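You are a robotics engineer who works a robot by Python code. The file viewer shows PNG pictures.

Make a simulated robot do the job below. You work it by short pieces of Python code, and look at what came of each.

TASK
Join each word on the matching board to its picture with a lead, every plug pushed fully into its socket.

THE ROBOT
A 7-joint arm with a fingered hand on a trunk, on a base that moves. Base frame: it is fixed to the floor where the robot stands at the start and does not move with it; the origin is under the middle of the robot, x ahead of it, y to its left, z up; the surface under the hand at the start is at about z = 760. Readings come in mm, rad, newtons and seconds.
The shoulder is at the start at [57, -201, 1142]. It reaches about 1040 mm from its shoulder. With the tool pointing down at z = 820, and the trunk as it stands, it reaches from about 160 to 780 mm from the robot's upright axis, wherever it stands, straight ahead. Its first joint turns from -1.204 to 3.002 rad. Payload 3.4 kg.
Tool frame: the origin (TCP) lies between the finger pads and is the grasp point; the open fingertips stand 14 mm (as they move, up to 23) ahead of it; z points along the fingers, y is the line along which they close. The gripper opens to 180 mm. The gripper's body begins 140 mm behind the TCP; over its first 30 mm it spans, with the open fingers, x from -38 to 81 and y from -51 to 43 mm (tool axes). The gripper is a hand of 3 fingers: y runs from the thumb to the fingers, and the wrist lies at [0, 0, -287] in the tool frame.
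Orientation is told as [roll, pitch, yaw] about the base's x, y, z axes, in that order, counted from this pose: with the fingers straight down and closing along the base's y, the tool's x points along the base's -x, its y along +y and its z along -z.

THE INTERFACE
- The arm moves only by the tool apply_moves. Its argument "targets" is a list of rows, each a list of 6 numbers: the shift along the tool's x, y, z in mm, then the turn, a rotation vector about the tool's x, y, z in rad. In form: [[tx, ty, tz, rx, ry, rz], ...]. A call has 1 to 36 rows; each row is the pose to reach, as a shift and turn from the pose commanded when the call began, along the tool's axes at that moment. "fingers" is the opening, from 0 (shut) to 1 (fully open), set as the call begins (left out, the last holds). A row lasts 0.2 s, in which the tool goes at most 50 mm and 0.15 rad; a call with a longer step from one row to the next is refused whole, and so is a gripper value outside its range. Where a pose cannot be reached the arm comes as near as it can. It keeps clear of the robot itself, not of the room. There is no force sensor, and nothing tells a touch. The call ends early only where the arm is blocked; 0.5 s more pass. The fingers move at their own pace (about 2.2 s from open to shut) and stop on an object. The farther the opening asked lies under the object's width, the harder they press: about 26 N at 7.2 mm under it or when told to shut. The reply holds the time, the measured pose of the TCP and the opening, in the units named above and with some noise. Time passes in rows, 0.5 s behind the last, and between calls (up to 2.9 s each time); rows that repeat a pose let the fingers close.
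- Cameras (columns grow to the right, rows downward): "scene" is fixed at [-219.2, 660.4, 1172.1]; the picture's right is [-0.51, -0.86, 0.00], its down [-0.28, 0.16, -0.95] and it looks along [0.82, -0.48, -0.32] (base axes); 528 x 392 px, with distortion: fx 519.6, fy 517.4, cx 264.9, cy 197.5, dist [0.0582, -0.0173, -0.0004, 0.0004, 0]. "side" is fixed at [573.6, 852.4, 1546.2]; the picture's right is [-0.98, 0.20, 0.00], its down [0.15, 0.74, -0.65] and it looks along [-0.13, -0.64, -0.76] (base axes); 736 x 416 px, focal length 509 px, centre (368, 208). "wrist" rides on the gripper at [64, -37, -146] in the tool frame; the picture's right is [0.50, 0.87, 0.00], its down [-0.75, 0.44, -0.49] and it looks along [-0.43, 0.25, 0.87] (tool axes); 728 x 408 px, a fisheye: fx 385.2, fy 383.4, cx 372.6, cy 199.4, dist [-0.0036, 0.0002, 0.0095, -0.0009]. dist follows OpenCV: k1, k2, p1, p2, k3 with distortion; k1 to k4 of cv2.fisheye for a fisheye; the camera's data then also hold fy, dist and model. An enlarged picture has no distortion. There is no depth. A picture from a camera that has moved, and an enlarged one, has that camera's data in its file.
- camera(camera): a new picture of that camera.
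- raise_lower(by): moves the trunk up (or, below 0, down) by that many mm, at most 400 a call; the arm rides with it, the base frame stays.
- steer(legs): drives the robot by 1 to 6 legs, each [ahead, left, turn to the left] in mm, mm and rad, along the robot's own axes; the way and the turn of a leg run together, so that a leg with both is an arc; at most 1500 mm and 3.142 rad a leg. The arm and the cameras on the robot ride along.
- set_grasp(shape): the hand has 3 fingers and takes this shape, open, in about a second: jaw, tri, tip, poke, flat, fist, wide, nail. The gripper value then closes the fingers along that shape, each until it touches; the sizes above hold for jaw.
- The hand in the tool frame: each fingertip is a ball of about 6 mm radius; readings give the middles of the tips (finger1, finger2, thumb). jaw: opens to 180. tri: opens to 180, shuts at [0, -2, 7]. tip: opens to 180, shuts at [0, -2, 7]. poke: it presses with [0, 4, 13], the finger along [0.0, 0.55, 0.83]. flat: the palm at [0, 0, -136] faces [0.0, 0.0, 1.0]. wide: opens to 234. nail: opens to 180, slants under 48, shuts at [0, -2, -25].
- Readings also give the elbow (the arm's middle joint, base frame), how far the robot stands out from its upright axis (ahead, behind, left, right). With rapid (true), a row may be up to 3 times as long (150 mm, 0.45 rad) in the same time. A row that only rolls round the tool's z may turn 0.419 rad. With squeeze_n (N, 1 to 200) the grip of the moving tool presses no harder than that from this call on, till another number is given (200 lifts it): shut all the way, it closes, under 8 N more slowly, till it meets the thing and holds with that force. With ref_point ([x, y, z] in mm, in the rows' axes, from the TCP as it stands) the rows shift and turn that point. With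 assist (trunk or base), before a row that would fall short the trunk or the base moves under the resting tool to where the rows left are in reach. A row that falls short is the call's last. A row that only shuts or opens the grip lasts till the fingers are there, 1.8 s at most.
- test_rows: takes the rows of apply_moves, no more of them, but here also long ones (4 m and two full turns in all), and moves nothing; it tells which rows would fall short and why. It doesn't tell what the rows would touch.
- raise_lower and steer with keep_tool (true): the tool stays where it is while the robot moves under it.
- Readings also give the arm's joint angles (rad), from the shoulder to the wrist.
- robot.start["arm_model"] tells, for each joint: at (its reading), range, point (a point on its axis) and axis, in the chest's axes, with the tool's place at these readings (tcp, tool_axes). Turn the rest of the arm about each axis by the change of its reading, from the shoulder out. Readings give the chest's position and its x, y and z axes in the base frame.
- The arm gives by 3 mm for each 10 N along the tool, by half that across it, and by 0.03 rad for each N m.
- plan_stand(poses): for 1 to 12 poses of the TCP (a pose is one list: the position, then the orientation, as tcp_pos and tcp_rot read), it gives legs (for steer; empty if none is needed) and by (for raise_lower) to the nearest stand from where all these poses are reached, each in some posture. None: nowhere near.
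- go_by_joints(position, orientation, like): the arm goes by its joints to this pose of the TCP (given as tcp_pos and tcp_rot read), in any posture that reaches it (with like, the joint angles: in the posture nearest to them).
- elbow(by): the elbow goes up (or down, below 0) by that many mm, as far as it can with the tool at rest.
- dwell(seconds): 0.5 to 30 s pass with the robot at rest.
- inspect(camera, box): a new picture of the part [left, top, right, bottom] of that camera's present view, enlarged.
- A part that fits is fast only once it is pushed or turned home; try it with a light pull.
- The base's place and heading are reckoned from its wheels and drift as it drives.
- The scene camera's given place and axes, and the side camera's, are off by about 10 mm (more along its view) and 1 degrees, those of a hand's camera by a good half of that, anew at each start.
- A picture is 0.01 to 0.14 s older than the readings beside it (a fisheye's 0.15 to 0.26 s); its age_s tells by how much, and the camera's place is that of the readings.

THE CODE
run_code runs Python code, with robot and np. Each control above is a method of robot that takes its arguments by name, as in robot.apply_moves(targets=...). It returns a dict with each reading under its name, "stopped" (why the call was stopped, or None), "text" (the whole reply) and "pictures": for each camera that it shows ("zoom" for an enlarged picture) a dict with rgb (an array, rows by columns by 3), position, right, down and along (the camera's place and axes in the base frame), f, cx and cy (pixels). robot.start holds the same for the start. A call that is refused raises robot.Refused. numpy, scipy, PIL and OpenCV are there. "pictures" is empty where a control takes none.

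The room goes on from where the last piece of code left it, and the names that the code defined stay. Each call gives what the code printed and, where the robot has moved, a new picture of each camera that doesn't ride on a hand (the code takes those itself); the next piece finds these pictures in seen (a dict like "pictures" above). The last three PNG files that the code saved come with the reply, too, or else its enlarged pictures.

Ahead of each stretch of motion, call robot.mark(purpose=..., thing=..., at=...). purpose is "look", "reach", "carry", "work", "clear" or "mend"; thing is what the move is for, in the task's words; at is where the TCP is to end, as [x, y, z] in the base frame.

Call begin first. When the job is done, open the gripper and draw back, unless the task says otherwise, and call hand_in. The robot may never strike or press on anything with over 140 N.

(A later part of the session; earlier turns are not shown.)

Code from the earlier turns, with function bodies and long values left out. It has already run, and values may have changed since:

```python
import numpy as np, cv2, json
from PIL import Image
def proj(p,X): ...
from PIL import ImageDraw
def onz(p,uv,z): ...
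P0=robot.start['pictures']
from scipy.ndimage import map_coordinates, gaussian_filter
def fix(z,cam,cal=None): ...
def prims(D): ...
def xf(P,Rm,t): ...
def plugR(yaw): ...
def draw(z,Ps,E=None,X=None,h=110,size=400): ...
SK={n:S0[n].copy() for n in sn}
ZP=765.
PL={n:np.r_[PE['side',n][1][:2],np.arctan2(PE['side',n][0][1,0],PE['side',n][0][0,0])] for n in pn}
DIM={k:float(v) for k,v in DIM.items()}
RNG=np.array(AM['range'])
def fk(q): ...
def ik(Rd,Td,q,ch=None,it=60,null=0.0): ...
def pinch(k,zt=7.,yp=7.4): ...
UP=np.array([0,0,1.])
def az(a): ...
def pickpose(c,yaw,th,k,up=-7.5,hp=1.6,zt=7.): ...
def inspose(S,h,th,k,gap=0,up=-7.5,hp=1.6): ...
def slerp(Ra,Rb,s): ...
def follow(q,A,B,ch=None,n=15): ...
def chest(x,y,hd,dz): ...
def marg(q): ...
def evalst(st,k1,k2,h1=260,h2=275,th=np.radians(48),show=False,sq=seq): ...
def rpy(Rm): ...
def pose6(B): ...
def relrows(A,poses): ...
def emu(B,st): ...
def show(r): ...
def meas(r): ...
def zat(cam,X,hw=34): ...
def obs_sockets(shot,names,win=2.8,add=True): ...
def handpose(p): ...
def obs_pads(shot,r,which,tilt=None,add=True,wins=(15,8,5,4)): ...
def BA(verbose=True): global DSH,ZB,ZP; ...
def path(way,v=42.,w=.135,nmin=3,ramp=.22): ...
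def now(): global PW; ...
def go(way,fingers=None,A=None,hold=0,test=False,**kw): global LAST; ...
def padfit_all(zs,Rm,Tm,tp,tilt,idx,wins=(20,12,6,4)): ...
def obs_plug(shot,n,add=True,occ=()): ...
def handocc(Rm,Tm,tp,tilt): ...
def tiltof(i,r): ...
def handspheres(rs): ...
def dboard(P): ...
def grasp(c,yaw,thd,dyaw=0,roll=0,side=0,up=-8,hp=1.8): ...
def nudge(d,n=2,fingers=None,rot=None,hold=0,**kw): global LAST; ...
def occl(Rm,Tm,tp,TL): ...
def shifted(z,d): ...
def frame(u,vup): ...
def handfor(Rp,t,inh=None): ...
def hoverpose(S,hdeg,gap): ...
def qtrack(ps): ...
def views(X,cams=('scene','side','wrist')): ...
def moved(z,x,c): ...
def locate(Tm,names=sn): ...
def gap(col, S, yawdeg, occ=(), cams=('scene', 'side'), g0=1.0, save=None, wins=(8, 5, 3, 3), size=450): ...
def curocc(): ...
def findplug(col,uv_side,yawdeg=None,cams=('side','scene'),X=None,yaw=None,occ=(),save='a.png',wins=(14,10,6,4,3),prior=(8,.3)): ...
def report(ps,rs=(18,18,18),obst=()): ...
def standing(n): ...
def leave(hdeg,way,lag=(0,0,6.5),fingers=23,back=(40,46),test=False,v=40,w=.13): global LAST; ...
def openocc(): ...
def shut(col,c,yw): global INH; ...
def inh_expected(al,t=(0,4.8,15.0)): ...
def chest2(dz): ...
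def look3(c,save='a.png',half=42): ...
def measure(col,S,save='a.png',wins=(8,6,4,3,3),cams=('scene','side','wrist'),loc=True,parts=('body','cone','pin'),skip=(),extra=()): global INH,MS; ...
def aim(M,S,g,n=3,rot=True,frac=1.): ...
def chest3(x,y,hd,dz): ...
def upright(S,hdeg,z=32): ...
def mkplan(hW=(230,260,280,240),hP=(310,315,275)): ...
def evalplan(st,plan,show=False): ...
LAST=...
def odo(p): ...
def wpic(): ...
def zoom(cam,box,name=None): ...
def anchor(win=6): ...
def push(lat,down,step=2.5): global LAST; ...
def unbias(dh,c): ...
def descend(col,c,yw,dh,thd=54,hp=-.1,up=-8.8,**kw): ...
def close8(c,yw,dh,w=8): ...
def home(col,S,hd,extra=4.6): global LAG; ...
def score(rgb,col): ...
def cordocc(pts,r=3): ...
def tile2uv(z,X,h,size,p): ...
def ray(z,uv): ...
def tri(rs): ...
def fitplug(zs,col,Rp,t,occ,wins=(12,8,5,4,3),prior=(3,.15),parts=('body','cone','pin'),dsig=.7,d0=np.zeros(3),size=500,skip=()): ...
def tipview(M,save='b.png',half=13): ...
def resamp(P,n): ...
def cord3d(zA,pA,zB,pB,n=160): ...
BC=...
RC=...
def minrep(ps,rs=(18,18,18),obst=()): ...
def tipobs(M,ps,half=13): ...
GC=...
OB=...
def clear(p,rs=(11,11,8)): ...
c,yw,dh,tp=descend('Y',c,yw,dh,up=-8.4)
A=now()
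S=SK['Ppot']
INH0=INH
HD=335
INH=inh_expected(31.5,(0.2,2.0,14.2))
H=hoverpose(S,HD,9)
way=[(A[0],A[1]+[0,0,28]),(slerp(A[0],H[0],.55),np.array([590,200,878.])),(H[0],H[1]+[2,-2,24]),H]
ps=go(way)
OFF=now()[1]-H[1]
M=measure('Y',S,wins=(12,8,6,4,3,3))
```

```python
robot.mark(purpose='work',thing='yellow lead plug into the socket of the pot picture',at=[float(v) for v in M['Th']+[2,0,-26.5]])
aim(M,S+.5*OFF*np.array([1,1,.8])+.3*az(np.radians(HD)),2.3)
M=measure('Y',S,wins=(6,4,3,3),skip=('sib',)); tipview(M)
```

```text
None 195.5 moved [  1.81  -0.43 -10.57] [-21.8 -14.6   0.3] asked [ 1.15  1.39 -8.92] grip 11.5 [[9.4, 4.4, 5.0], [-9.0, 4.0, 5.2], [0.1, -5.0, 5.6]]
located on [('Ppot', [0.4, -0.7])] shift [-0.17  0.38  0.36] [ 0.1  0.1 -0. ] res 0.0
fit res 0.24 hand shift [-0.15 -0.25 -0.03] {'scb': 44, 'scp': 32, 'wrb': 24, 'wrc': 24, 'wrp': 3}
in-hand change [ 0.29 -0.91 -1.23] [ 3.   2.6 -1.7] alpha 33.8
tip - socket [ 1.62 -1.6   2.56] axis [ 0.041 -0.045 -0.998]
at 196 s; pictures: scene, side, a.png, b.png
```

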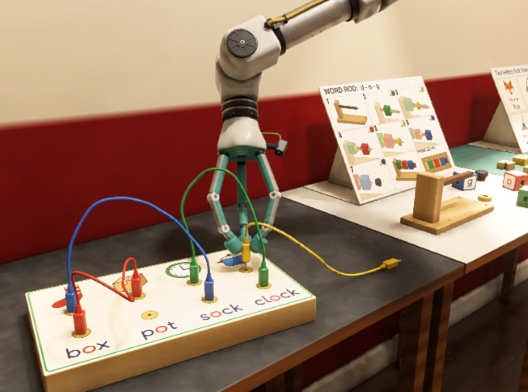

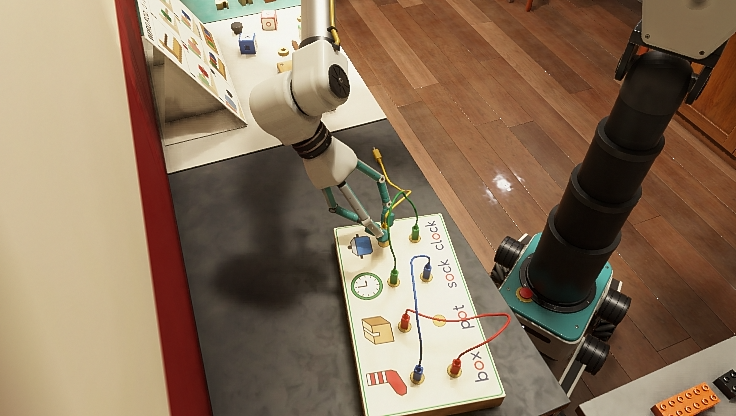

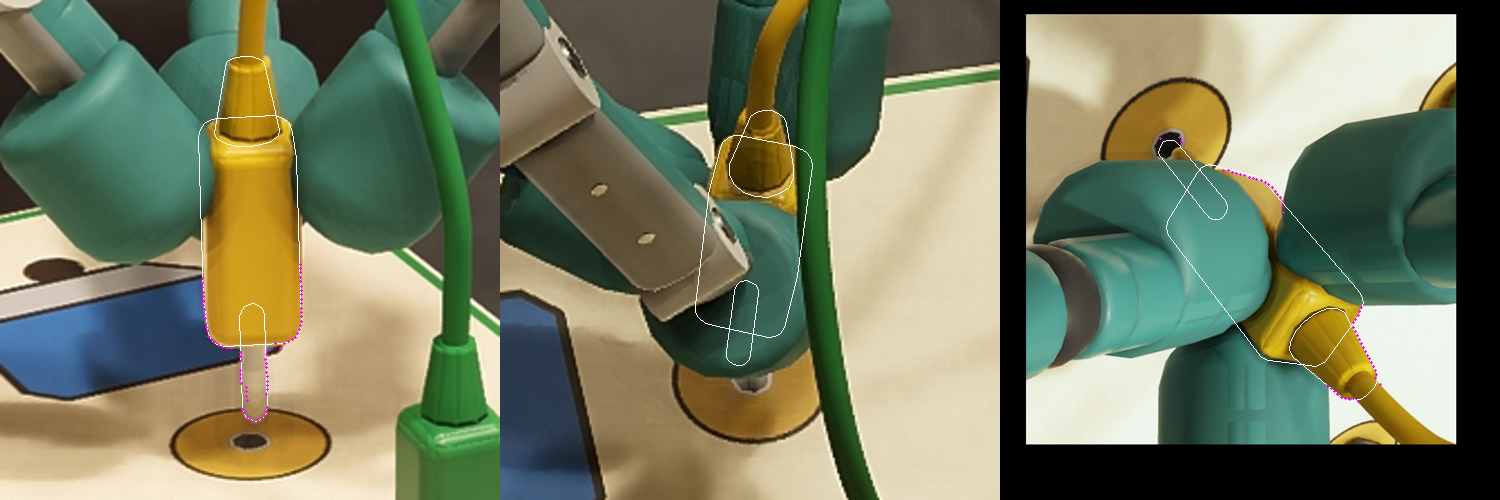

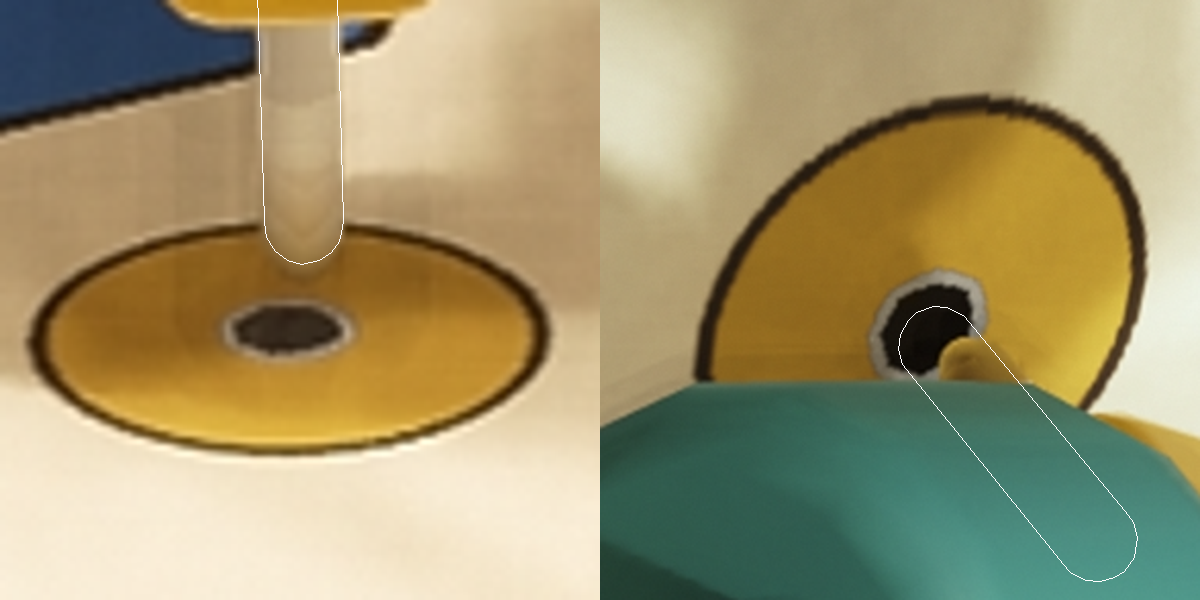

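```python
TIPOBS=tipobs(M,dict(scene=(301,239),wrist=(376,373)))
INH=inh_expected(30.5,(0.5,2.3,14.1))
M=measure('Y',S,wins=(5,4,3,3),skip=('sib','wrp')); TIPOBS=None; tipview(M)
```

```text
tip centre - socket [-0.31 -0.27  4.67] [np.float64(0.11), np.float64(0.11)]
located on [('Ppot', [0.4, -0.7])] shift [-0.17  0.38  0.36] [ 0.1  0.1 -0. ] res 0.0
fit res 0.28 hand shift [-0.32 -0.24  0.07] {'scb': 44, 'scp': 33, 'wrb': 22, 'wrc': 23}
in-hand change [ 0.37 -0.37 -1.4 ] [ 0.   0.2 -0.5] alpha 30.5
tip - socket [-0.28 -0.37  3.  ] axis [-0.004 -0.007 -1.   ]
at 196 s; pictures: a.png, b.png
```

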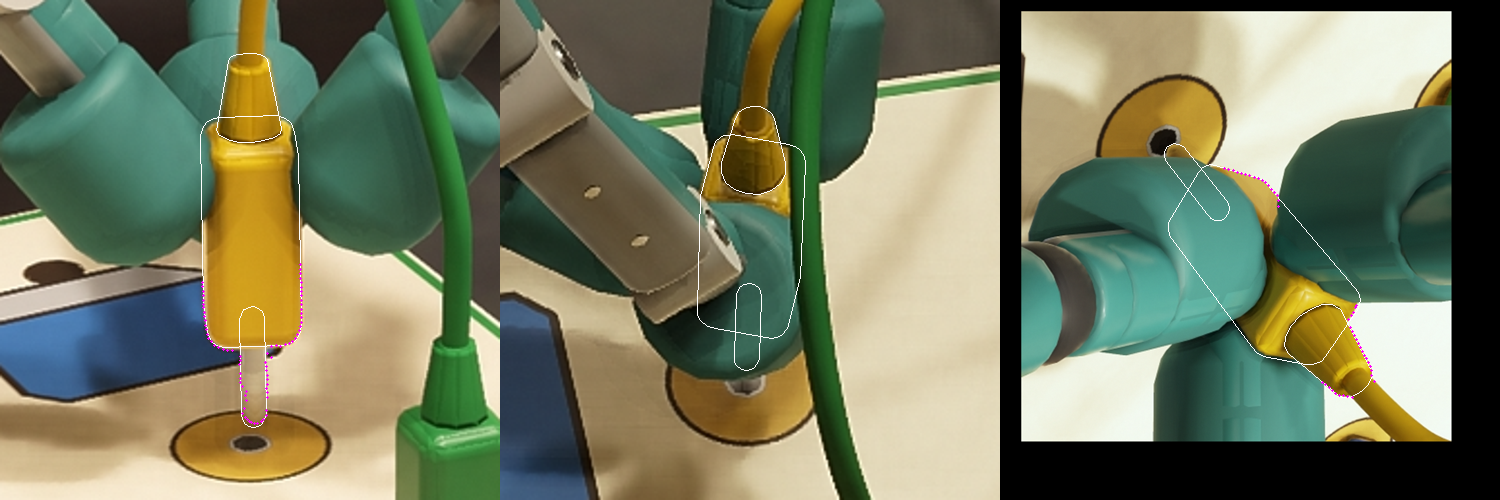

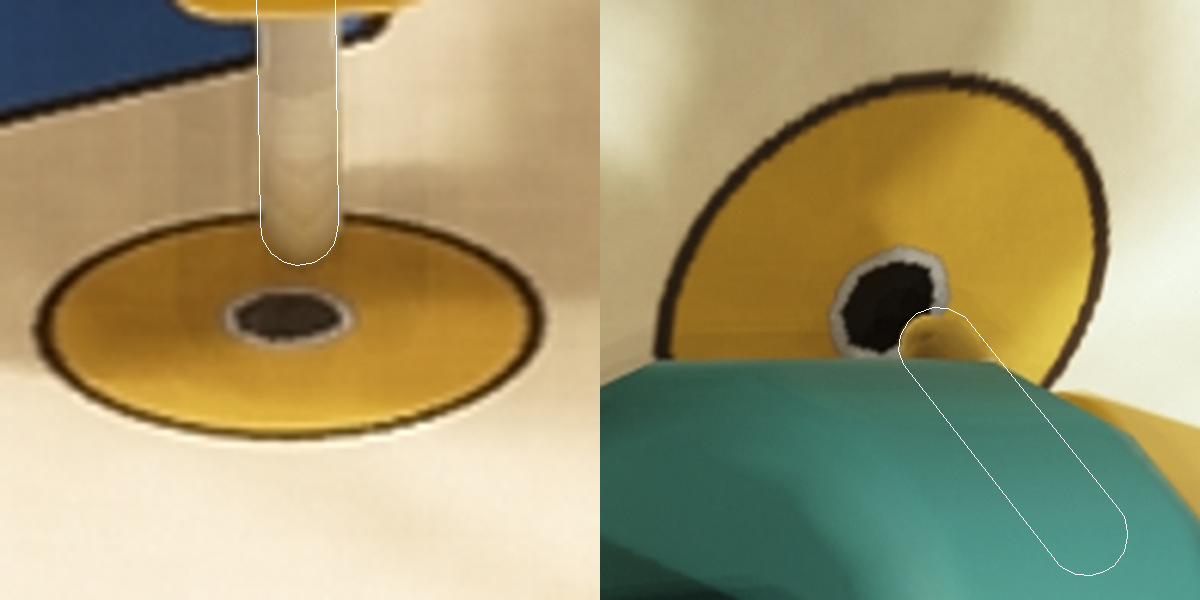

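```python
push(np.array([.35,.3]),9.8)
M=measure('Y',S,wins=(8,5,4,3,3),parts=('body','cone'),skip=('sib',))
```

```text
None 197.1 moved [ 2.35  0.59 -8.01] asked [ 0.35  0.3  -9.8 ] grip 11.9 [[9.4, 4.4, 5.0], [-9.0, 4.0, 5.2], [0.1, -5.0, 5.6]]
located on [('Ppot', [1.8, -0.8])] shift [-1.26  0.13  0.79] [0.1 0.4 0. ] res 0.1
fit res 0.11 hand shift [-0.04 -0.07 -0.02] {'scb': 41, 'wrb': 18, 'wrc': 22}
in-hand change [ 0.25 -0.07 -1.06] [-2.   0.7 -1. ] alpha 28.5
tip - socket [ 0.81  0.1  -3.79] axis [-0.036  0.007 -0.999]
at 197 s; pictures: scene, side, a.png
```

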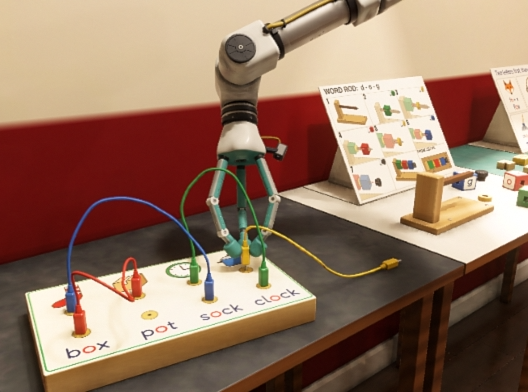

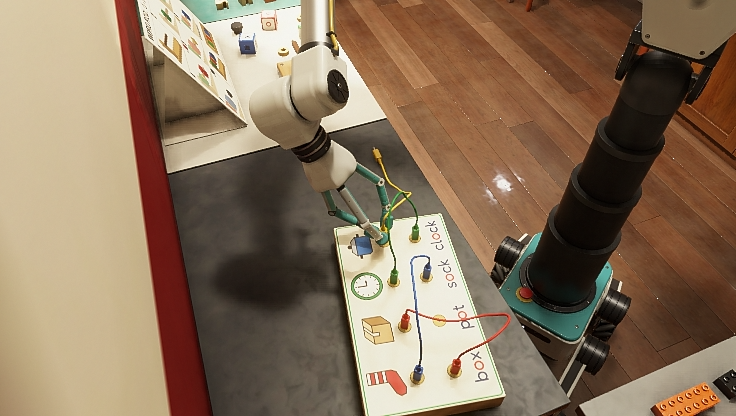

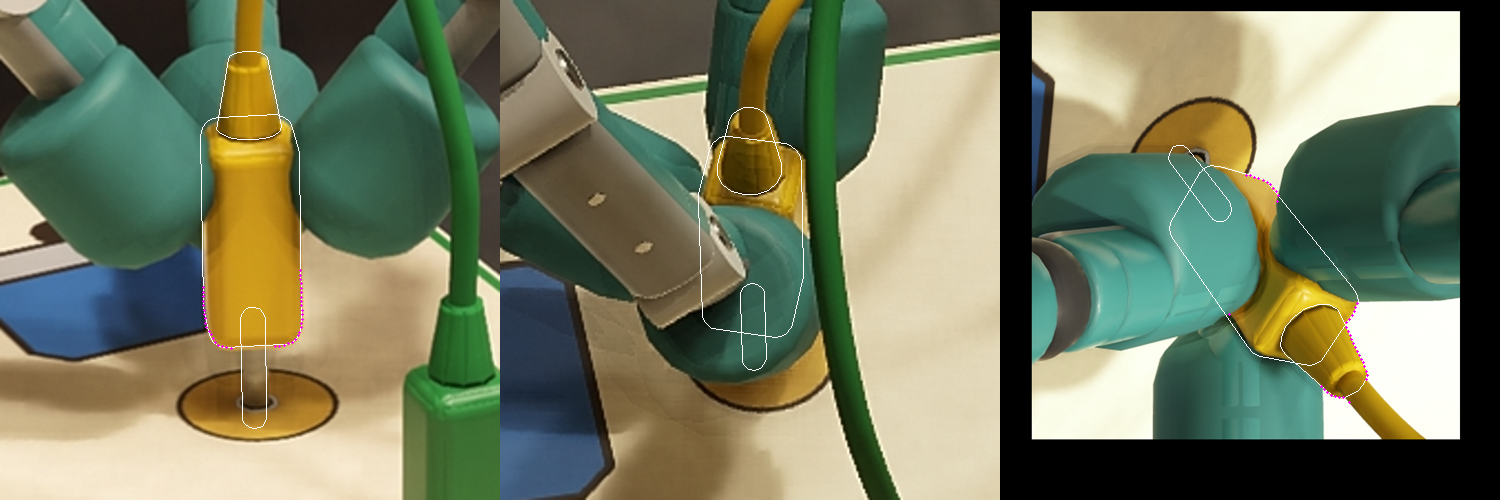

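```python
e=M['tip']-S; hh=az(np.radians(HD))
nudge(-1.1*hh*np.array([1,1,0])-[0,0,14+e[2]+3.6],n=5)
g,_=gap('Y',S,HD,list(curocc()),save='b.png',g0=.8,wins=(5,4,3,3),cams=('scene',)); print(now()[1]); look3(S+[0,0,8],'a.png',half=20)
```

```text
None 198.8 moved [ -1.45   0.36 -10.14] [ 0.2  2.  -0.6] asked [ -1.     0.46 -13.81] grip 13.5 [[10.7, 6.3, 5.7], [-8.6, 6.7, 6.5], [0.0, -5.1, 4.5]]
gap 1.08 yaw 332.0 lean [-0.3  0.2] [0.03 0.05] res 0.33 {'scb': 41}
[442.695 305.214 823.447]
at 199 s; pictures: scene, side, b.png, a.png
```

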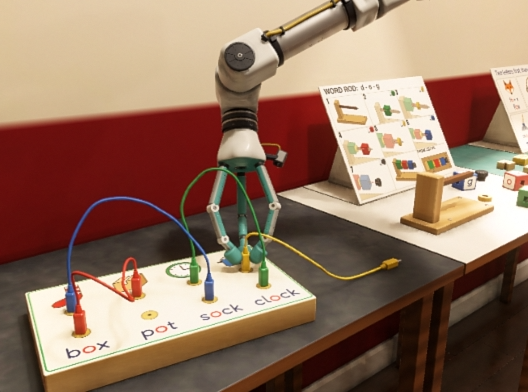

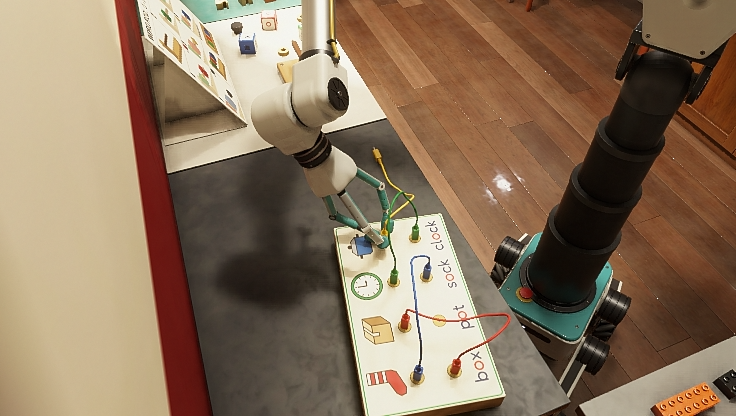

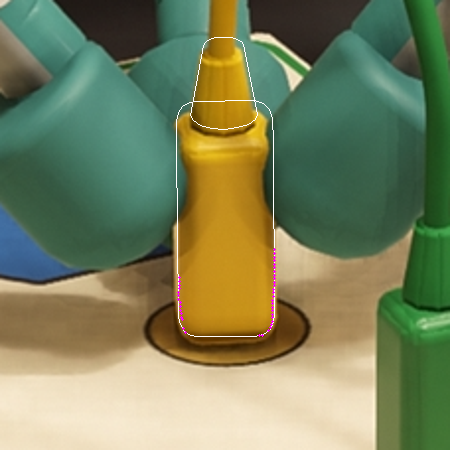

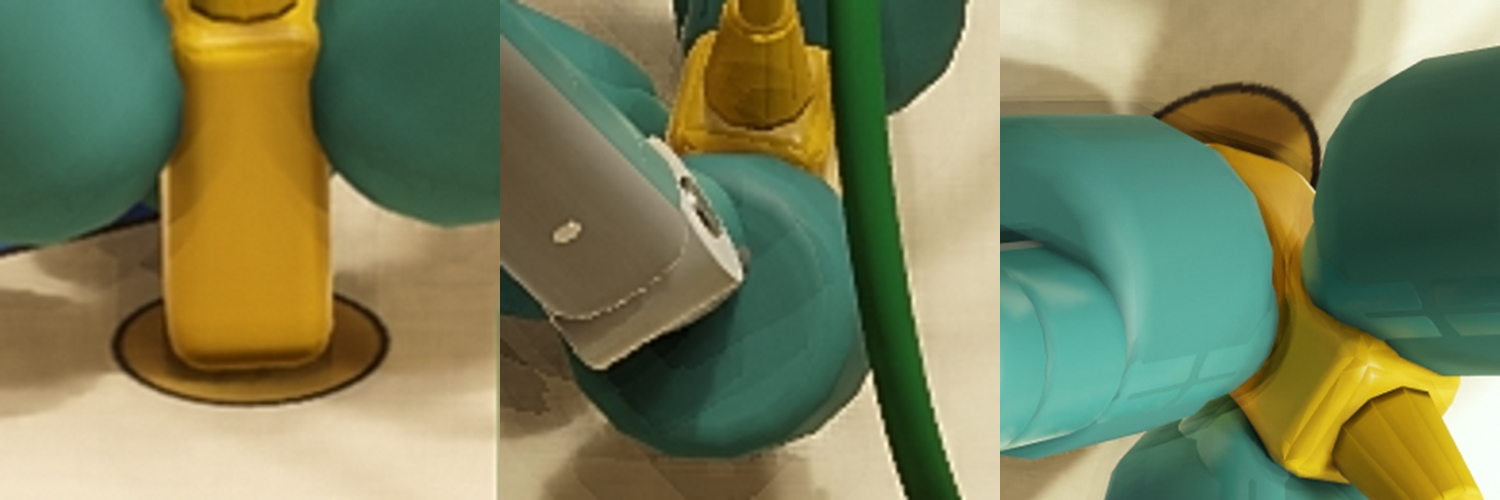

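```python
z1=views(S+[0,0,15],('scene',))[0][1]
nudge([0,0,-1.8],n=1)
z2=views(S+[0,0,15],('scene',))[0][1]
def seatview(z,S,yawdeg,g=.3,size=600,half=26):
    Rn=frame(-UP,az(np.radians(yawdeg))); t=S+UP*(15+g)
    return draw(z,[xf(prims(DIM)[k],Rn,t) for k in ('body','cone')],{},S+[0,0,18],int(half*z['f']/((S-z['position'])@z['along'])),size)
Image.fromarray(np.hstack([seatview(z1,S,335),seatview(z2,S,335)])).save('a.png')
def vprof(z,S,yawdeg,zs=np.arange(-3,42,.25)):
    P=np.array([S+6.35*az(np.radians(yawdeg+180))+[0,0,h] for h in zs]); uv=proj(z,P); g=z['rgb'].astype(float).sum(2)
    return zs,np.mean([map_coordinates(g,[uv[:,1]-.5,uv[:,0]-.5+d],order=1) for d in range(-6,7)],0)
h,a=vprof(z1,S,335); _,b=vprof(z2,S,335)
sh=np.arange(-2,2.01,.05); k=(h>-1)&(h<36); er=[np.std(np.interp(h+s,h,a)[k]-b[k]) for s in sh]; print('moved down by',sh[np.argmin(er)].round(2))
pp=onz(fix(P0['side'],'side'),[(375,146),(380,162)],ZP); print(pp); d=pp[0]-pp[1]; y0=np.degrees(np.arctan2(d[1],d[0])); print(y0)
c,yw,dh=findplug('Y',[(377.5,154)],y0,cams=('side','scene'),save='b.png')
```

```text
None 199.6 moved [ 0.84  0.43 -2.29] [ 3.5 -0.6 -0.8] asked [ 0.   0.  -1.8] grip 12.8 [[10.1, 5.9, 4.5], [-8.6, 6.7, 6.5], [0.3, -2.5, 4.5]]
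moved down by 0.0
[[386.936  12.454 766.706]
 [387.043  65.454 766.706]]
-90.11522481271693
plug [388.6  43.5 766.7] yaw -84.7 hand shift [0. 0. 0.] res 0.44 {'sib': 85, 'sip': 18, 'sic': 14, 'scb': 86, 'scp': 18, 'scc': 17}
at 200 s; pictures: scene, side, a.png, b.png
```

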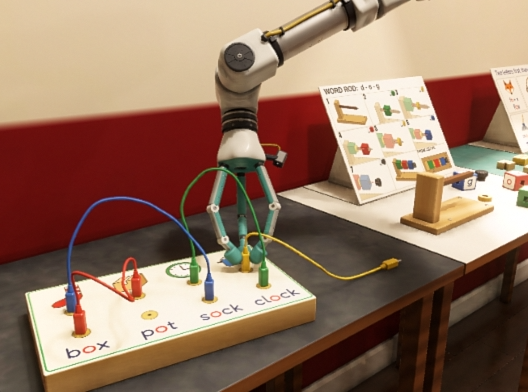

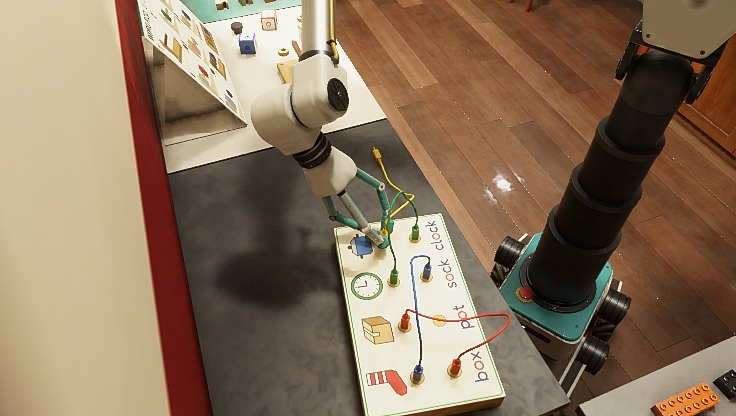

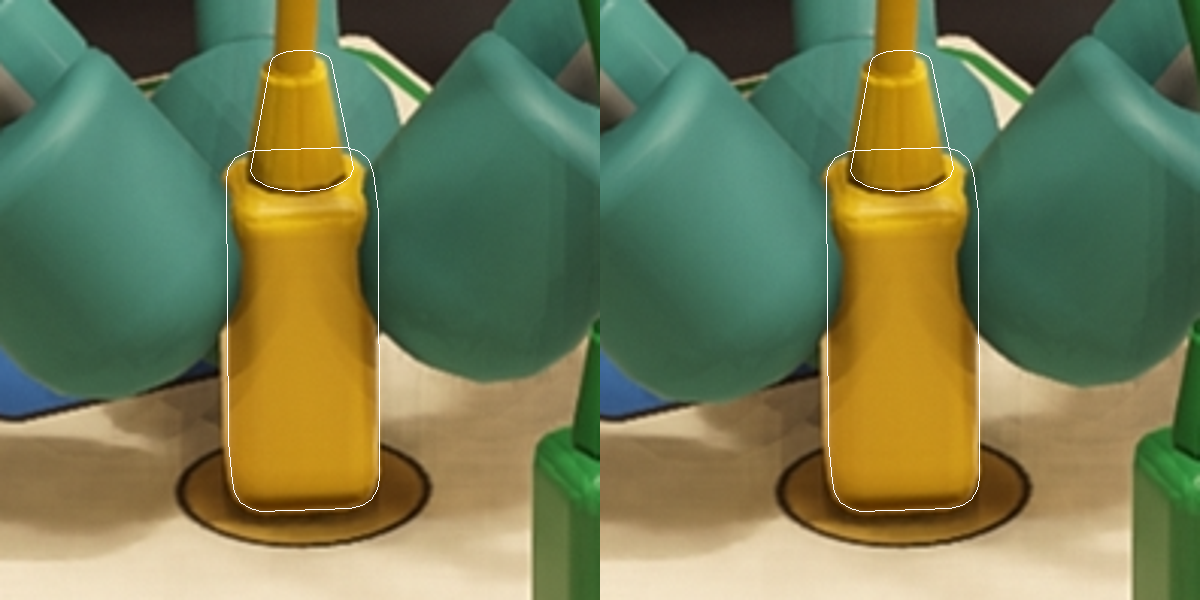

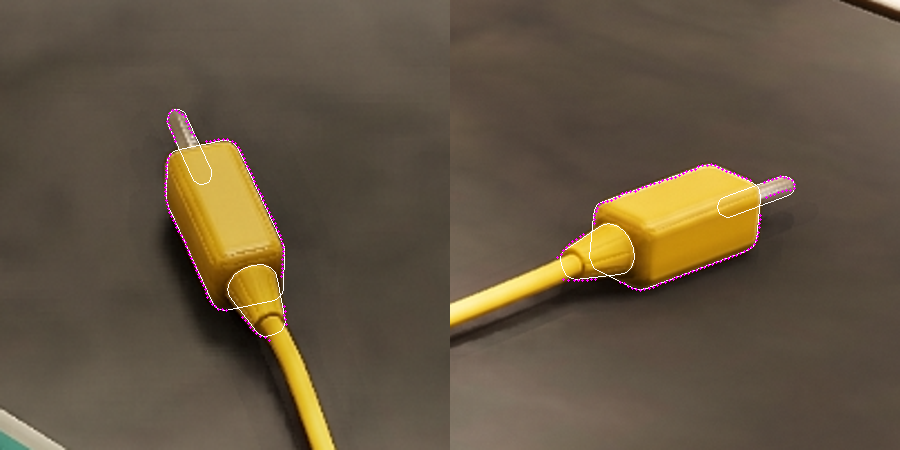

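```python
def armpts(q,ch):
    Rm,t,p,a=fk(q); return p@ch[0].T+ch[1],a@ch[0].T,ch[0]@Rm,ch[0]@t+ch[1]
ch=(np.array(LAST['chest axes']).T,np.array(LAST['chest position'])); q0=np.array(LAST['joint angles'])
p,a,Rm,t=armpts(q0,ch); print(p.round(0),a.round(2),t.round(0))
ims=[]
for cam,box in (('scene',[170,0,370,200]),('side',[230,0,430,200])):
    z=fix(zoom(cam,box),cam); im=Image.fromarray(z['rgb']).resize((z['rgb'].shape[1]*2,z['rgb'].shape[0]*2),Image.BICUBIC); dr=ImageDraw.Draw(im)
    for j,col in ((4,'red'),(5,'lime'),(6,'cyan')):
        for s in range(-100,101,25):
            u=proj(z,p[5]+s*a[j])[0]*2; r=5 if s>0 else 3; dr.ellipse([u[0]-r,u[1]-r,u[0]+r,u[1]+r],fill=col)
    ims.append(im)
ims[0].save('a.png'); ims[1].save('b.png')
```

```text
[[  37.  146. 1346.]
 [  88.   91. 1345.]
 [ 191.   43. 1325.]
 [ 441.  -43. 1264.]
 [ 487.   50. 1208.]
 [ 575.  242. 1073.]
 [ 549.  253. 1026.]] [[ 0.68 -0.74 -0.  ]
 [-0.31 -0.28 -0.91]
 [ 0.89 -0.42 -0.17]
 [ 0.34  0.35  0.87]
 [ 0.15  0.9  -0.42]
 [ 0.78 -0.37 -0.51]
 [-0.46  0.21 -0.86]] [441. 302. 826.]
at 200 s; pictures: a.png, b.png
```

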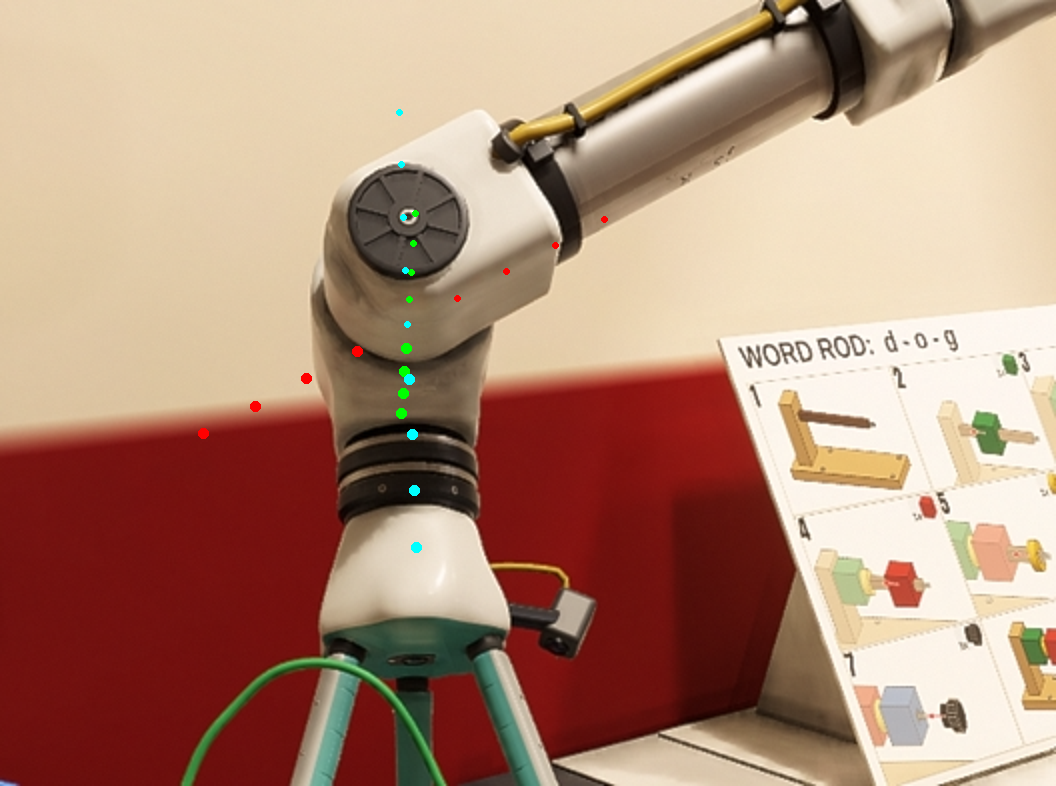

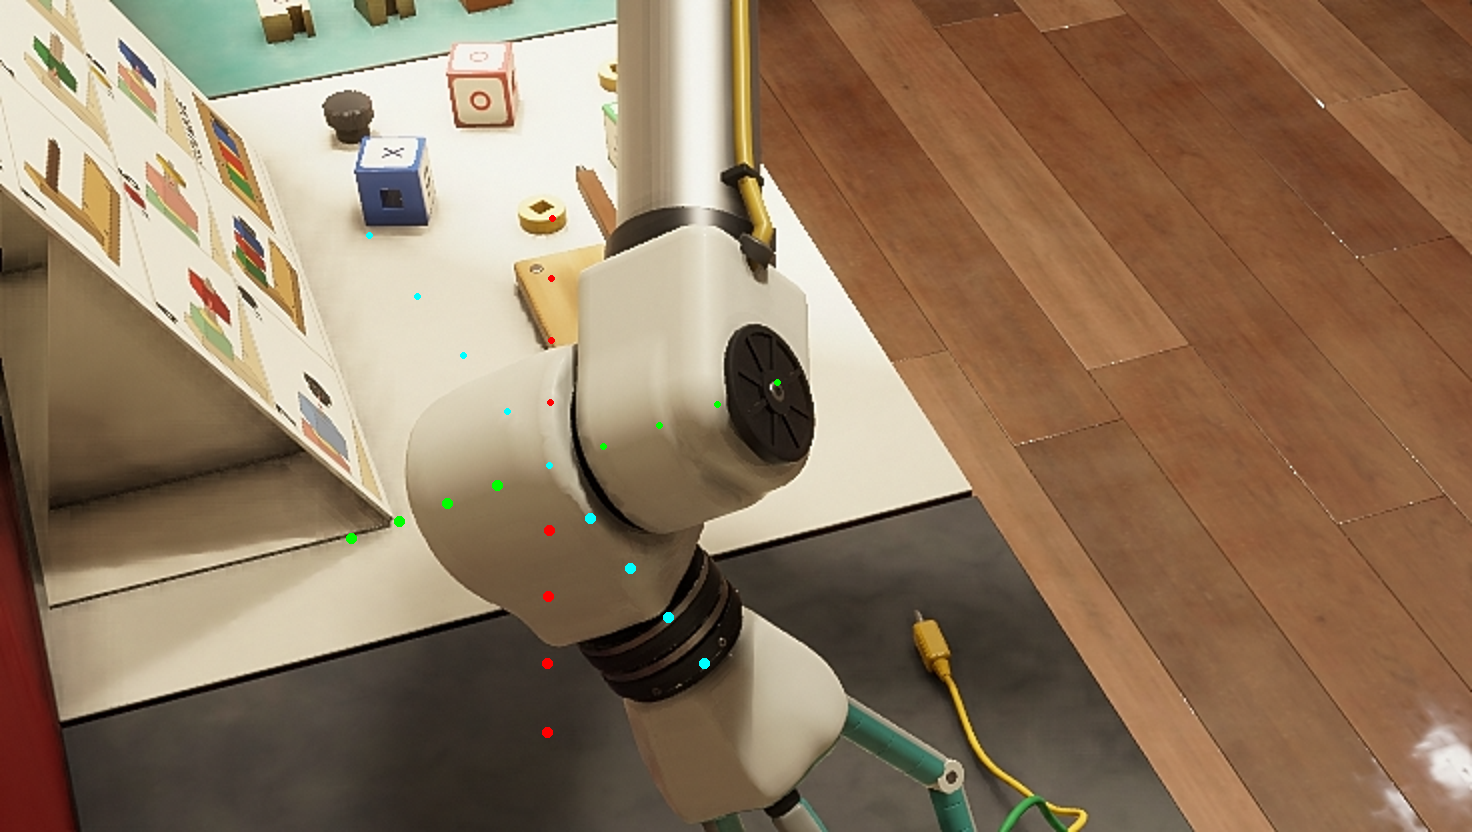

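```python
def armsph(q):
    p,a,Rm,t=armpts(q,ch)
    return np.array([[*(p[5]+s*a[5]),50] for s in (-58,-30,0,18)]+[[*(p[5]-55*a[5]-k*a[4]),44] for k in range(40,330,40)])
def fullclear(p,q,rs=(18,18,18),obst=None):
    Hs=np.vstack([xf(handspheres(rs),*p)[[i for i in range(len(handspheres(rs))) if i!=len(handspheres(rs))-2]],armsph(q)])
    d={nm:int((np.linalg.norm(Hs[:,None,:3]-P[None,:,:3],axis=2)-Hs[:,3:]-P[None,:,3]).min()) for nm,P in (obst or OB)}
    d['board']=int(dboard(Hs).min()); d['table']=int((Hs[:,2]-Hs[:,3]).min()-760); return d
def track(ps,q=None):
    q=np.array(LAST['joint angles']) if q is None else q; out=[]
    for p in ps:
        q,e,er,pt=ik(*p,q,ch,it=8,null=.1); out.append((q,e))
    return out
def fullrep(ps,rs=(18,18,18),q=None,obst=None):
    tr=track(ps,q); D=[fullclear(p,qq,rs,obst) for p,(qq,e) in zip(ps,tr)]
    for k in D[0]: print(k,[d[k] for d in D])
    print('marg',[round(float(marg(qq).min()),2) for qq,e in tr],'err',round(max(e for _,e in tr),1),'q end',tr[-1][0].round(2)); return tr[-1][0]
OB=[('blue',cordocc(BC,2)),('red',cordocc(RC,2)),('green',cordocc(GC,2)),('plugs',np.vstack([standing(n) for n in ('Wbox','Pbox','Wsock','Psock','Wclock','Pclock','Ppot')]))]
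A=now()
for thd,dy in ((54,0),(51,0),(49,0),(54,10),(51,10),(54,-10),(51,-10),(54,20),(54,-20)):
    G=grasp(c,yw,thd,hp=-.1,up=-8.5,dyaw=dy); pre=(G[0],G[1]+[0,0,22]-4*az(yw))
    way=[(A[0],A[1]+36*az(np.radians(HD))+[0,0,52]),(slerp(A[0],pre[0],.45),np.array([450,140,880.])),(pre[0],pre[1]+[0,0,24]),pre,G]
    ps=path([A]+way); q,e=track(ps)[-1]; print(thd,dy,fullclear(G,q),q.round(2),marg(q).min().round(2),round(e,1),armpts(q,ch)[0][5].round(0),armpts(q,ch)[1][5].round(2))
```

```text
54 0 {'blue': 77, 'red': 164, 'green': -15, 'plugs': 42, 'board': 57, 'table': -1} [ 0.95  0.93 -1.97  1.94  1.13 -1.84  0.38] 0.16 0.0 [366. 285. 945.] [ 0.91  0.3  -0.3 ]
51 0 {'blue': 92, 'red': 177, 'green': -3, 'plugs': 56, 'board': 65, 'table': -1} [ 0.94  0.97 -1.95  1.98  1.09 -1.82  0.37] 0.19 0.0 [367. 275. 957.] [ 0.91  0.31 -0.28]
49 0 {'blue': 101, 'red': 186, 'green': 5, 'plugs': 65, 'board': 71, 'table': -1} [ 0.93  1.   -1.93  2.01  1.07 -1.8   0.36] 0.21 0.0 [368. 268. 965.] [ 0.91  0.32 -0.26]
54 10 {'blue': 89, 'red': 182, 'green': 14, 'plugs': 49, 'board': 60, 'table': -1} [ 0.9   0.92 -2.    2.01  0.97 -1.89  0.33] 0.11 0.0 [326. 277. 945.] [ 0.86  0.43 -0.26]
51 10 {'blue': 102, 'red': 193, 'green': 23, 'plugs': 62, 'board': 68, 'table': -1} [ 0.89  0.97 -1.97  2.05  0.93 -1.86  0.31] 0.14 0.0 [329. 268. 957.] [ 0.87  0.44 -0.24]
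54 -10 {'blue': 83, 'red': 159, 'green': -14, 'plugs': 42, 'board': 56, 'table': -1} [ 0.98  0.93 -1.95  1.87  1.27 -1.8   0.41] 0.21 0.0 [407. 285. 945.] [ 0.93  0.16 -0.32]
51 -10 {'blue': 96, 'red': 173, 'green': -3, 'plugs': 56, 'board': 65, 'table': -1} [ 0.97  0.98 -1.92  1.91  1.23 -1.77  0.41] 0.23 0.0 [406. 275. 957.] [ 0.94  0.17 -0.31]
54 20 {'blue': 114, 'red': 203, 'green': 50, 'plugs': 71, 'board': 67, 'table': -1} [ 0.86  0.93 -2.04  2.07  0.8  -1.94  0.28] 0.07 0.0 [288. 263. 945.] [ 0.8   0.56 -0.22]
54 -20 {'blue': 97, 'red': 169, 'green': -3, 'plugs': 48, 'board': 58, 'table': -1} [ 1.    0.95 -1.92  1.78  1.39 -1.76  0.43] 0.25 0.0 [447. 278. 945.] [ 0.94  0.01 -0.34]
at 200 s; pictures: none, as the robot has not moved
```

```python
KW=dict(dyaw=5); TH=51
G=grasp(c,yw,TH,hp=-.1,up=-8.5,**KW); pre=(G[0],G[1]+[0,0,22]-4*az(yw))
A=now()
way=[(slerp(A[0],pre[0],.15),np.array([490,215,888.])),(slerp(A[0],pre[0],.6),np.array([440,95,872.])),(pre[0],pre[1]+[1,-2,24]),pre]
ps=leave(HD,way,lag=(0,0,5.),back=(34,52),test=True); qg=fullrep(ps+[G])
INH_=INH; INH=inh_expected(35,(0.2,2.0,14.5)); SW=SK['Wpot']
for hd in (205,215,225):
    H=hoverpose(SW,hd,9)
    w2=[(G[0],G[1]+[0,0,30]),(slerp(G[0],H[0],.25),np.array([350,150,885.])),(slerp(G[0],H[0],.55),np.array([318,290,930.])),(slerp(G[0],H[0],.85),np.array([325,410,920.])),(H[0],H[1]+[-4,-3,26]),H]
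    p2=path([G]+w2); print(hd,len(p2)); fullrep(p2+[hoverpose(SW,hd,-14)],rs=(11,11,8),q=qg)
INH=INH_
```

```text
NOT MOVED 20 every row is in reach
fingertips at the last pose, as now bent (base frame): [[375.0, 53.0, 795.0], [393.0, 55.0, 794.0], [385.0, 50.0, 802.0]]
blue [79, 80, 83, 91, 114, 148, 176, 196, 209, 220, 228, 233, 235, 229, 214, 188, 159, 126, 109, 104, 95]
red [124, 125, 126, 135, 163, 199, 229, 250, 268, 281, 292, 300, 304, 308, 295, 269, 241, 210, 195, 190, 184]
green [42, 43, 45, 53, 68, 89, 107, 117, 125, 133, 140, 145, 137, 128, 117, 90, 63, 34, 20, 16, 8]
plugs [0, -1, -1, 9, 40, 65, 90, 105, 117, 131, 142, 144, 144, 145, 147, 144, 127, 105, 85, 77, 57]
board [0, 1, 8, 29, 55, 66, 79, 88, 101, 112, 121, 128, 134, 134, 131, 129, 126, 107, 86, 80, 66]
table [39, 42, 49, 69, 95, 104, 109, 110, 110, 106, 101, 97, 92, 88, 84, 78, 70, 51, 28, 20, -1]
marg [0.79, 0.79, 0.79, 0.8, 0.78, 0.7, 0.6, 0.51, 0.42, 0.34, 0.27, 0.22, 0.2, 0.19, 0.2, 0.18, 0.1, 0.06, 0.1, 0.11, 0.16] err 0.0 q end [ 0.9   0.97 -1.94  2.02  1.01 -1.85  0.34]
205 19
blue [99, 113, 137, 159, 174, 177, 177, 166, 146, 127, 105, 85, 69, 58, 51, 39, 23, 20, 18, 13]
red [187, 199, 220, 239, 258, 263, 266, 246, 223, 200, 171, 145, 122, 103, 85, 61, 29, 11, 7, -4]
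green [12, 24, 49, 76, 84, 89, 88, 79, 68, 54, 47, 50, 59, 68, 76, 75, 62, 59, 58, 58]
plugs [65, 89, 108, 117, 128, 126, 116, 105, 94, 85, 81, 86, 81, 73, 71, 66, 60, 48, 45, 40]
board [72, 91, 118, 119, 115, 107, 103, 104, 107, 113, 114, 113, 110, 106, 101, 86, 63, 39, 31, 8]
table [9, 34, 65, 84, 98, 109, 121, 134, 146, 153, 154, 153, 150, 146, 141, 126, 103, 80, 72, 49]
marg [0.15, 0.11, 0.08, 0.09, 0.11, 0.09, 0.04, 0.0, 0.0, 0.0, 0.0, 0.0, 0.01, 0.04, 0.08, 0.17, 0.29, 0.36, 0.38, 0.43] err 14.6 q end [ 0.9   0.65 -1.82  2.08  0.18 -1.56  1.99]
215 18
blue [99, 114, 140, 163, 176, 180, 178, 161, 140, 116, 91, 72, 59, 52, 37, 20, 15, 13, 6]
red [187, 200, 222, 244, 263, 267, 264, 241, 217, 187, 157, 131, 109, 90, 63, 31, 13, 9, -1]
green [12, 24, 51, 82, 86, 93, 82, 73, 58, 47, 47, 56, 65, 73, 70, 59, 54, 53, 49]
plugs [65, 90, 109, 120, 126, 125, 113, 101, 88, 81, 83, 83, 74, 71, 67, 59, 46, 44, 38]
board [72, 92, 119, 120, 116, 107, 105, 104, 111, 114, 113, 111, 107, 102, 87, 63, 40, 31, 8]
table [10, 35, 66, 86, 100, 112, 126, 140, 151, 154, 153, 151, 147, 142, 127, 103, 80, 72, 49]
marg [0.15, 0.11, 0.09, 0.1, 0.13, 0.07, 0.01, 0.0, 0.0, 0.0, 0.0, 0.0, 0.01, 0.04, 0.14, 0.26, 0.32, 0.35, 0.4] err 20.3 q end [ 0.84  0.74 -1.77  2.11  0.1  -1.43  1.8 ]
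225 18
blue [99, 113, 139, 164, 177, 182, 177, 162, 139, 115, 90, 70, 58, 51, 32, 15, 9, 7, 0]
red [187, 199, 222, 244, 265, 268, 262, 246, 223, 190, 160, 134, 111, 91, 61, 31, 14, 10, 0]
green [11, 23, 51, 82, 87, 93, 80, 70, 56, 46, 47, 56, 64, 69, 66, 54, 47, 45, 41]
plugs [65, 89, 109, 120, 125, 124, 111, 100, 87, 80, 83, 82, 73, 71, 66, 57, 43, 40, 35]
board [72, 91, 118, 121, 118, 109, 107, 105, 111, 114, 114, 111, 106, 101, 86, 62, 39, 31, 8]
table [9, 34, 65, 85, 100, 113, 127, 141, 151, 154, 154, 151, 147, 141, 126, 102, 79, 72, 49]
marg [0.15, 0.11, 0.09, 0.1, 0.12, 0.06, 0.0, 0.0, 0.0, 0.0, 0.0, 0.0, 0.0, 0.03, 0.12, 0.24, 0.31, 0.33, 0.38] err 24.4 q end [ 0.79  0.82 -1.73  2.13  0.07 -1.28  1.62]
at 200 s; pictures: scene, side
```

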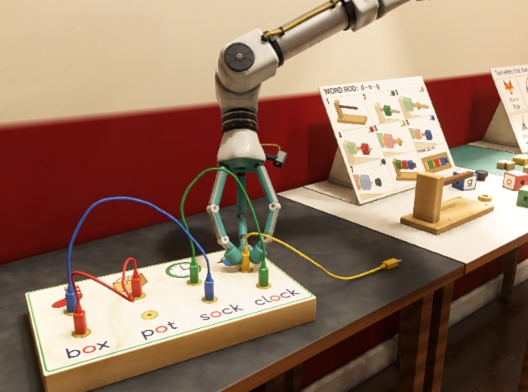

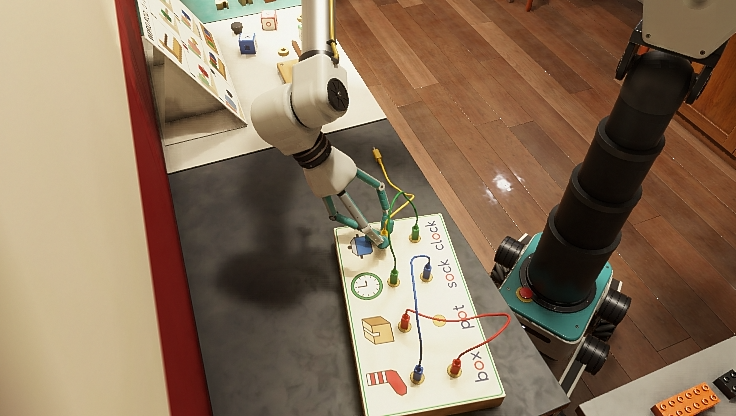

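```python
INH=inh_expected(35,(0.2,2.0,14.5)); H=hoverpose(SW,210,9)
def carry2(G,H,fr=(.15,.38,.7),P=((355,150,882.),(325,285,922.),(328,410,918.))):
    return [(G[0],G[1]+[0,0,30])]+[(slerp(G[0],H[0],f),np.array(p)) for f,p in zip(fr,P)]+[(H[0],H[1]+[-4,-3,26]),H]
for fr in ((.15,.38,.7),(.18,.42,.72),(.12,.33,.66)):
    p2=path([G]+carry2(G,H,fr)); print(fr,len(p2)); fullrep(p2,rs=(11,11,8),q=qg)
    print([int(marg(q).argmin()) for q,e in track(p2,qg)])
INH=INH_; print(RNG)
```

```text
(0.15, 0.38, 0.7) 20
blue [99, 113, 129, 141, 155, 153, 148, 133, 113, 90, 72, 58, 51, 49, 46, 42, 32, 22, 18, 16]
red [187, 199, 212, 221, 234, 239, 232, 214, 186, 161, 135, 112, 95, 84, 74, 66, 54, 29, 12, 8]
green [11, 23, 42, 64, 68, 68, 51, 42, 35, 35, 49, 60, 69, 75, 77, 76, 69, 60, 57, 56]
plugs [65, 88, 103, 106, 111, 106, 93, 83, 73, 70, 80, 71, 68, 69, 69, 68, 68, 59, 47, 44]
board [72, 90, 112, 112, 110, 100, 100, 100, 105, 105, 104, 104, 104, 102, 98, 92, 82, 62, 39, 31]
table [9, 33, 64, 84, 100, 115, 129, 140, 145, 145, 144, 144, 144, 142, 138, 132, 122, 102, 79, 72]
marg [0.15, 0.11, 0.07, 0.05, 0.06, 0.08, 0.1, 0.13, 0.13, 0.14, 0.15, 0.15, 0.14, 0.13, 0.13, 0.14, 0.19, 0.27, 0.34, 0.36] err 0.0 q end [ 0.96  0.7  -1.85  2.16  0.19 -1.53  1.93]
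[5, 5, 5, 5, 5, 5, 5, 3, 3, 3, 3, 3, 3, 3, 3, 3, 3, 3, 3, 3]
(0.18, 0.42, 0.72) 19
blue [99, 113, 132, 148, 160, 160, 153, 137, 111, 88, 66, 54, 50, 47, 43, 33, 22, 18, 16]
red [187, 199, 215, 228, 246, 246, 237, 212, 183, 156, 126, 104, 89, 78, 68, 55, 30, 12, 8]
green [12, 24, 45, 70, 72, 73, 55, 47, 35, 38, 52, 63, 72, 76, 76, 70, 61, 57, 56]
plugs [65, 89, 104, 110, 114, 110, 95, 83, 71, 72, 76, 69, 68, 69, 68, 68, 60, 47, 44]
board [72, 91, 115, 115, 110, 100, 100, 101, 105, 105, 104, 104, 103, 99, 93, 83, 63, 39, 31]
table [10, 34, 65, 85, 102, 116, 130, 141, 145, 145, 145, 144, 143, 139, 133, 124, 103, 80, 72]
marg [0.15, 0.11, 0.07, 0.07, 0.08, 0.11, 0.1, 0.08, 0.09, 0.11, 0.12, 0.12, 0.12, 0.12, 0.14, 0.18, 0.27, 0.34, 0.36] err 0.0 q end [ 0.94  0.71 -1.83  2.16  0.19 -1.53  1.92]
[5, 5, 5, 5, 5, 5, 3, 3, 3, 3, 3, 3, 3, 3, 3, 3, 3, 3, 3]
(0.12, 0.33, 0.66) 20
blue [99, 113, 127, 137, 149, 146, 137, 121, 101, 79, 65, 54, 50, 48, 46, 41, 31, 22, 18, 16]
red [187, 199, 210, 216, 225, 231, 222, 205, 175, 149, 125, 104, 90, 80, 71, 64, 53, 30, 12, 8]
green [12, 24, 42, 62, 63, 60, 41, 36, 32, 40, 55, 65, 73, 78, 78, 75, 69, 61, 57, 56]
plugs [65, 89, 101, 104, 105, 99, 86, 79, 70, 73, 76, 69, 68, 69, 69, 69, 68, 60, 47, 44]
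board [72, 91, 112, 109, 109, 99, 100, 102, 105, 104, 104, 103, 103, 101, 97, 92, 82, 63, 40, 31]
table [10, 35, 65, 86, 103, 118, 132, 142, 145, 144, 144, 143, 143, 141, 137, 132, 123, 103, 80, 72]
marg [0.15, 0.11, 0.06, 0.04, 0.04, 0.05, 0.07, 0.11, 0.16, 0.2, 0.2, 0.19, 0.17, 0.15, 0.14, 0.15, 0.19, 0.27, 0.33, 0.35] err 0.0 q end [ 0.97  0.7  -1.87  2.16  0.2  -1.52  1.95]
[5, 5, 5, 5, 5, 5, 5, 5, 5, 3, 3, 3, 3, 3, 3, 3, 3, 3, 3, 3]
[[-1.152  2.967]
 [-0.401  2.566]
 [-2.566  2.566]
 [ 0.035  2.513]
 [-2.862  2.862]
 [-2.007  2.007]
 [-3.002  3.002]]
at 200 s; pictures: none, as the robot has not moved
```

```python
robot.mark(purpose='reach',thing='second plug of the yellow lead',at=[float(v) for v in G[1]])
ps=leave(HD,way,lag=(0,0,5.),back=(34,52))
z3=views(S+[0,0,15],('scene',))[0][1]; Image.fromarray(np.hstack([seatview(z2,S,335),seatview(z3,S,335)])).save('b.png')
c,yw,dh=findplug('Y',None,X=c,yaw=yw,cams=('side','scene','wrist'),occ=openocc(),wins=(12,8,6,4,3))
```

```text
{'stopped': None, 'time': 204.2, 'tcp_pos': [385.8, 54.6, 802.3], 'tcp_rot': [-0.898, 0.0, 0.177], 'grip_width': 24.0, 'fingertips': [[14.9, 9.2, 7.5], [-14.6, 8.6, 6.2], [-0.1, -18.0, 7.2]], 'joint angles': [0.96, 1.0, -1.96, 2.098, 1.049, -1.89, 0.37], 'elbow': [427.4, -4.9, 1200.6], 'robot x, y, heading': [-67.3, 233.5, 0.74], 'chest position': [-59.0, 227.8, 1345.9]}
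rows 20 off aim [-0.94 -2.12  3.56] [-8.8 -0.2 -3.1]
plug [388.6  43.4 766.7] yaw -84.5 hand shift [-1.39  0.44  1.75] res 0.43 {'sib': 55, 'sip': 12, 'scb': 22, 'scc': 16, 'wrb': 64, 'wrp': 26, 'wrc': 27}
at 204 s; pictures: scene, side, b.png, a.png
```

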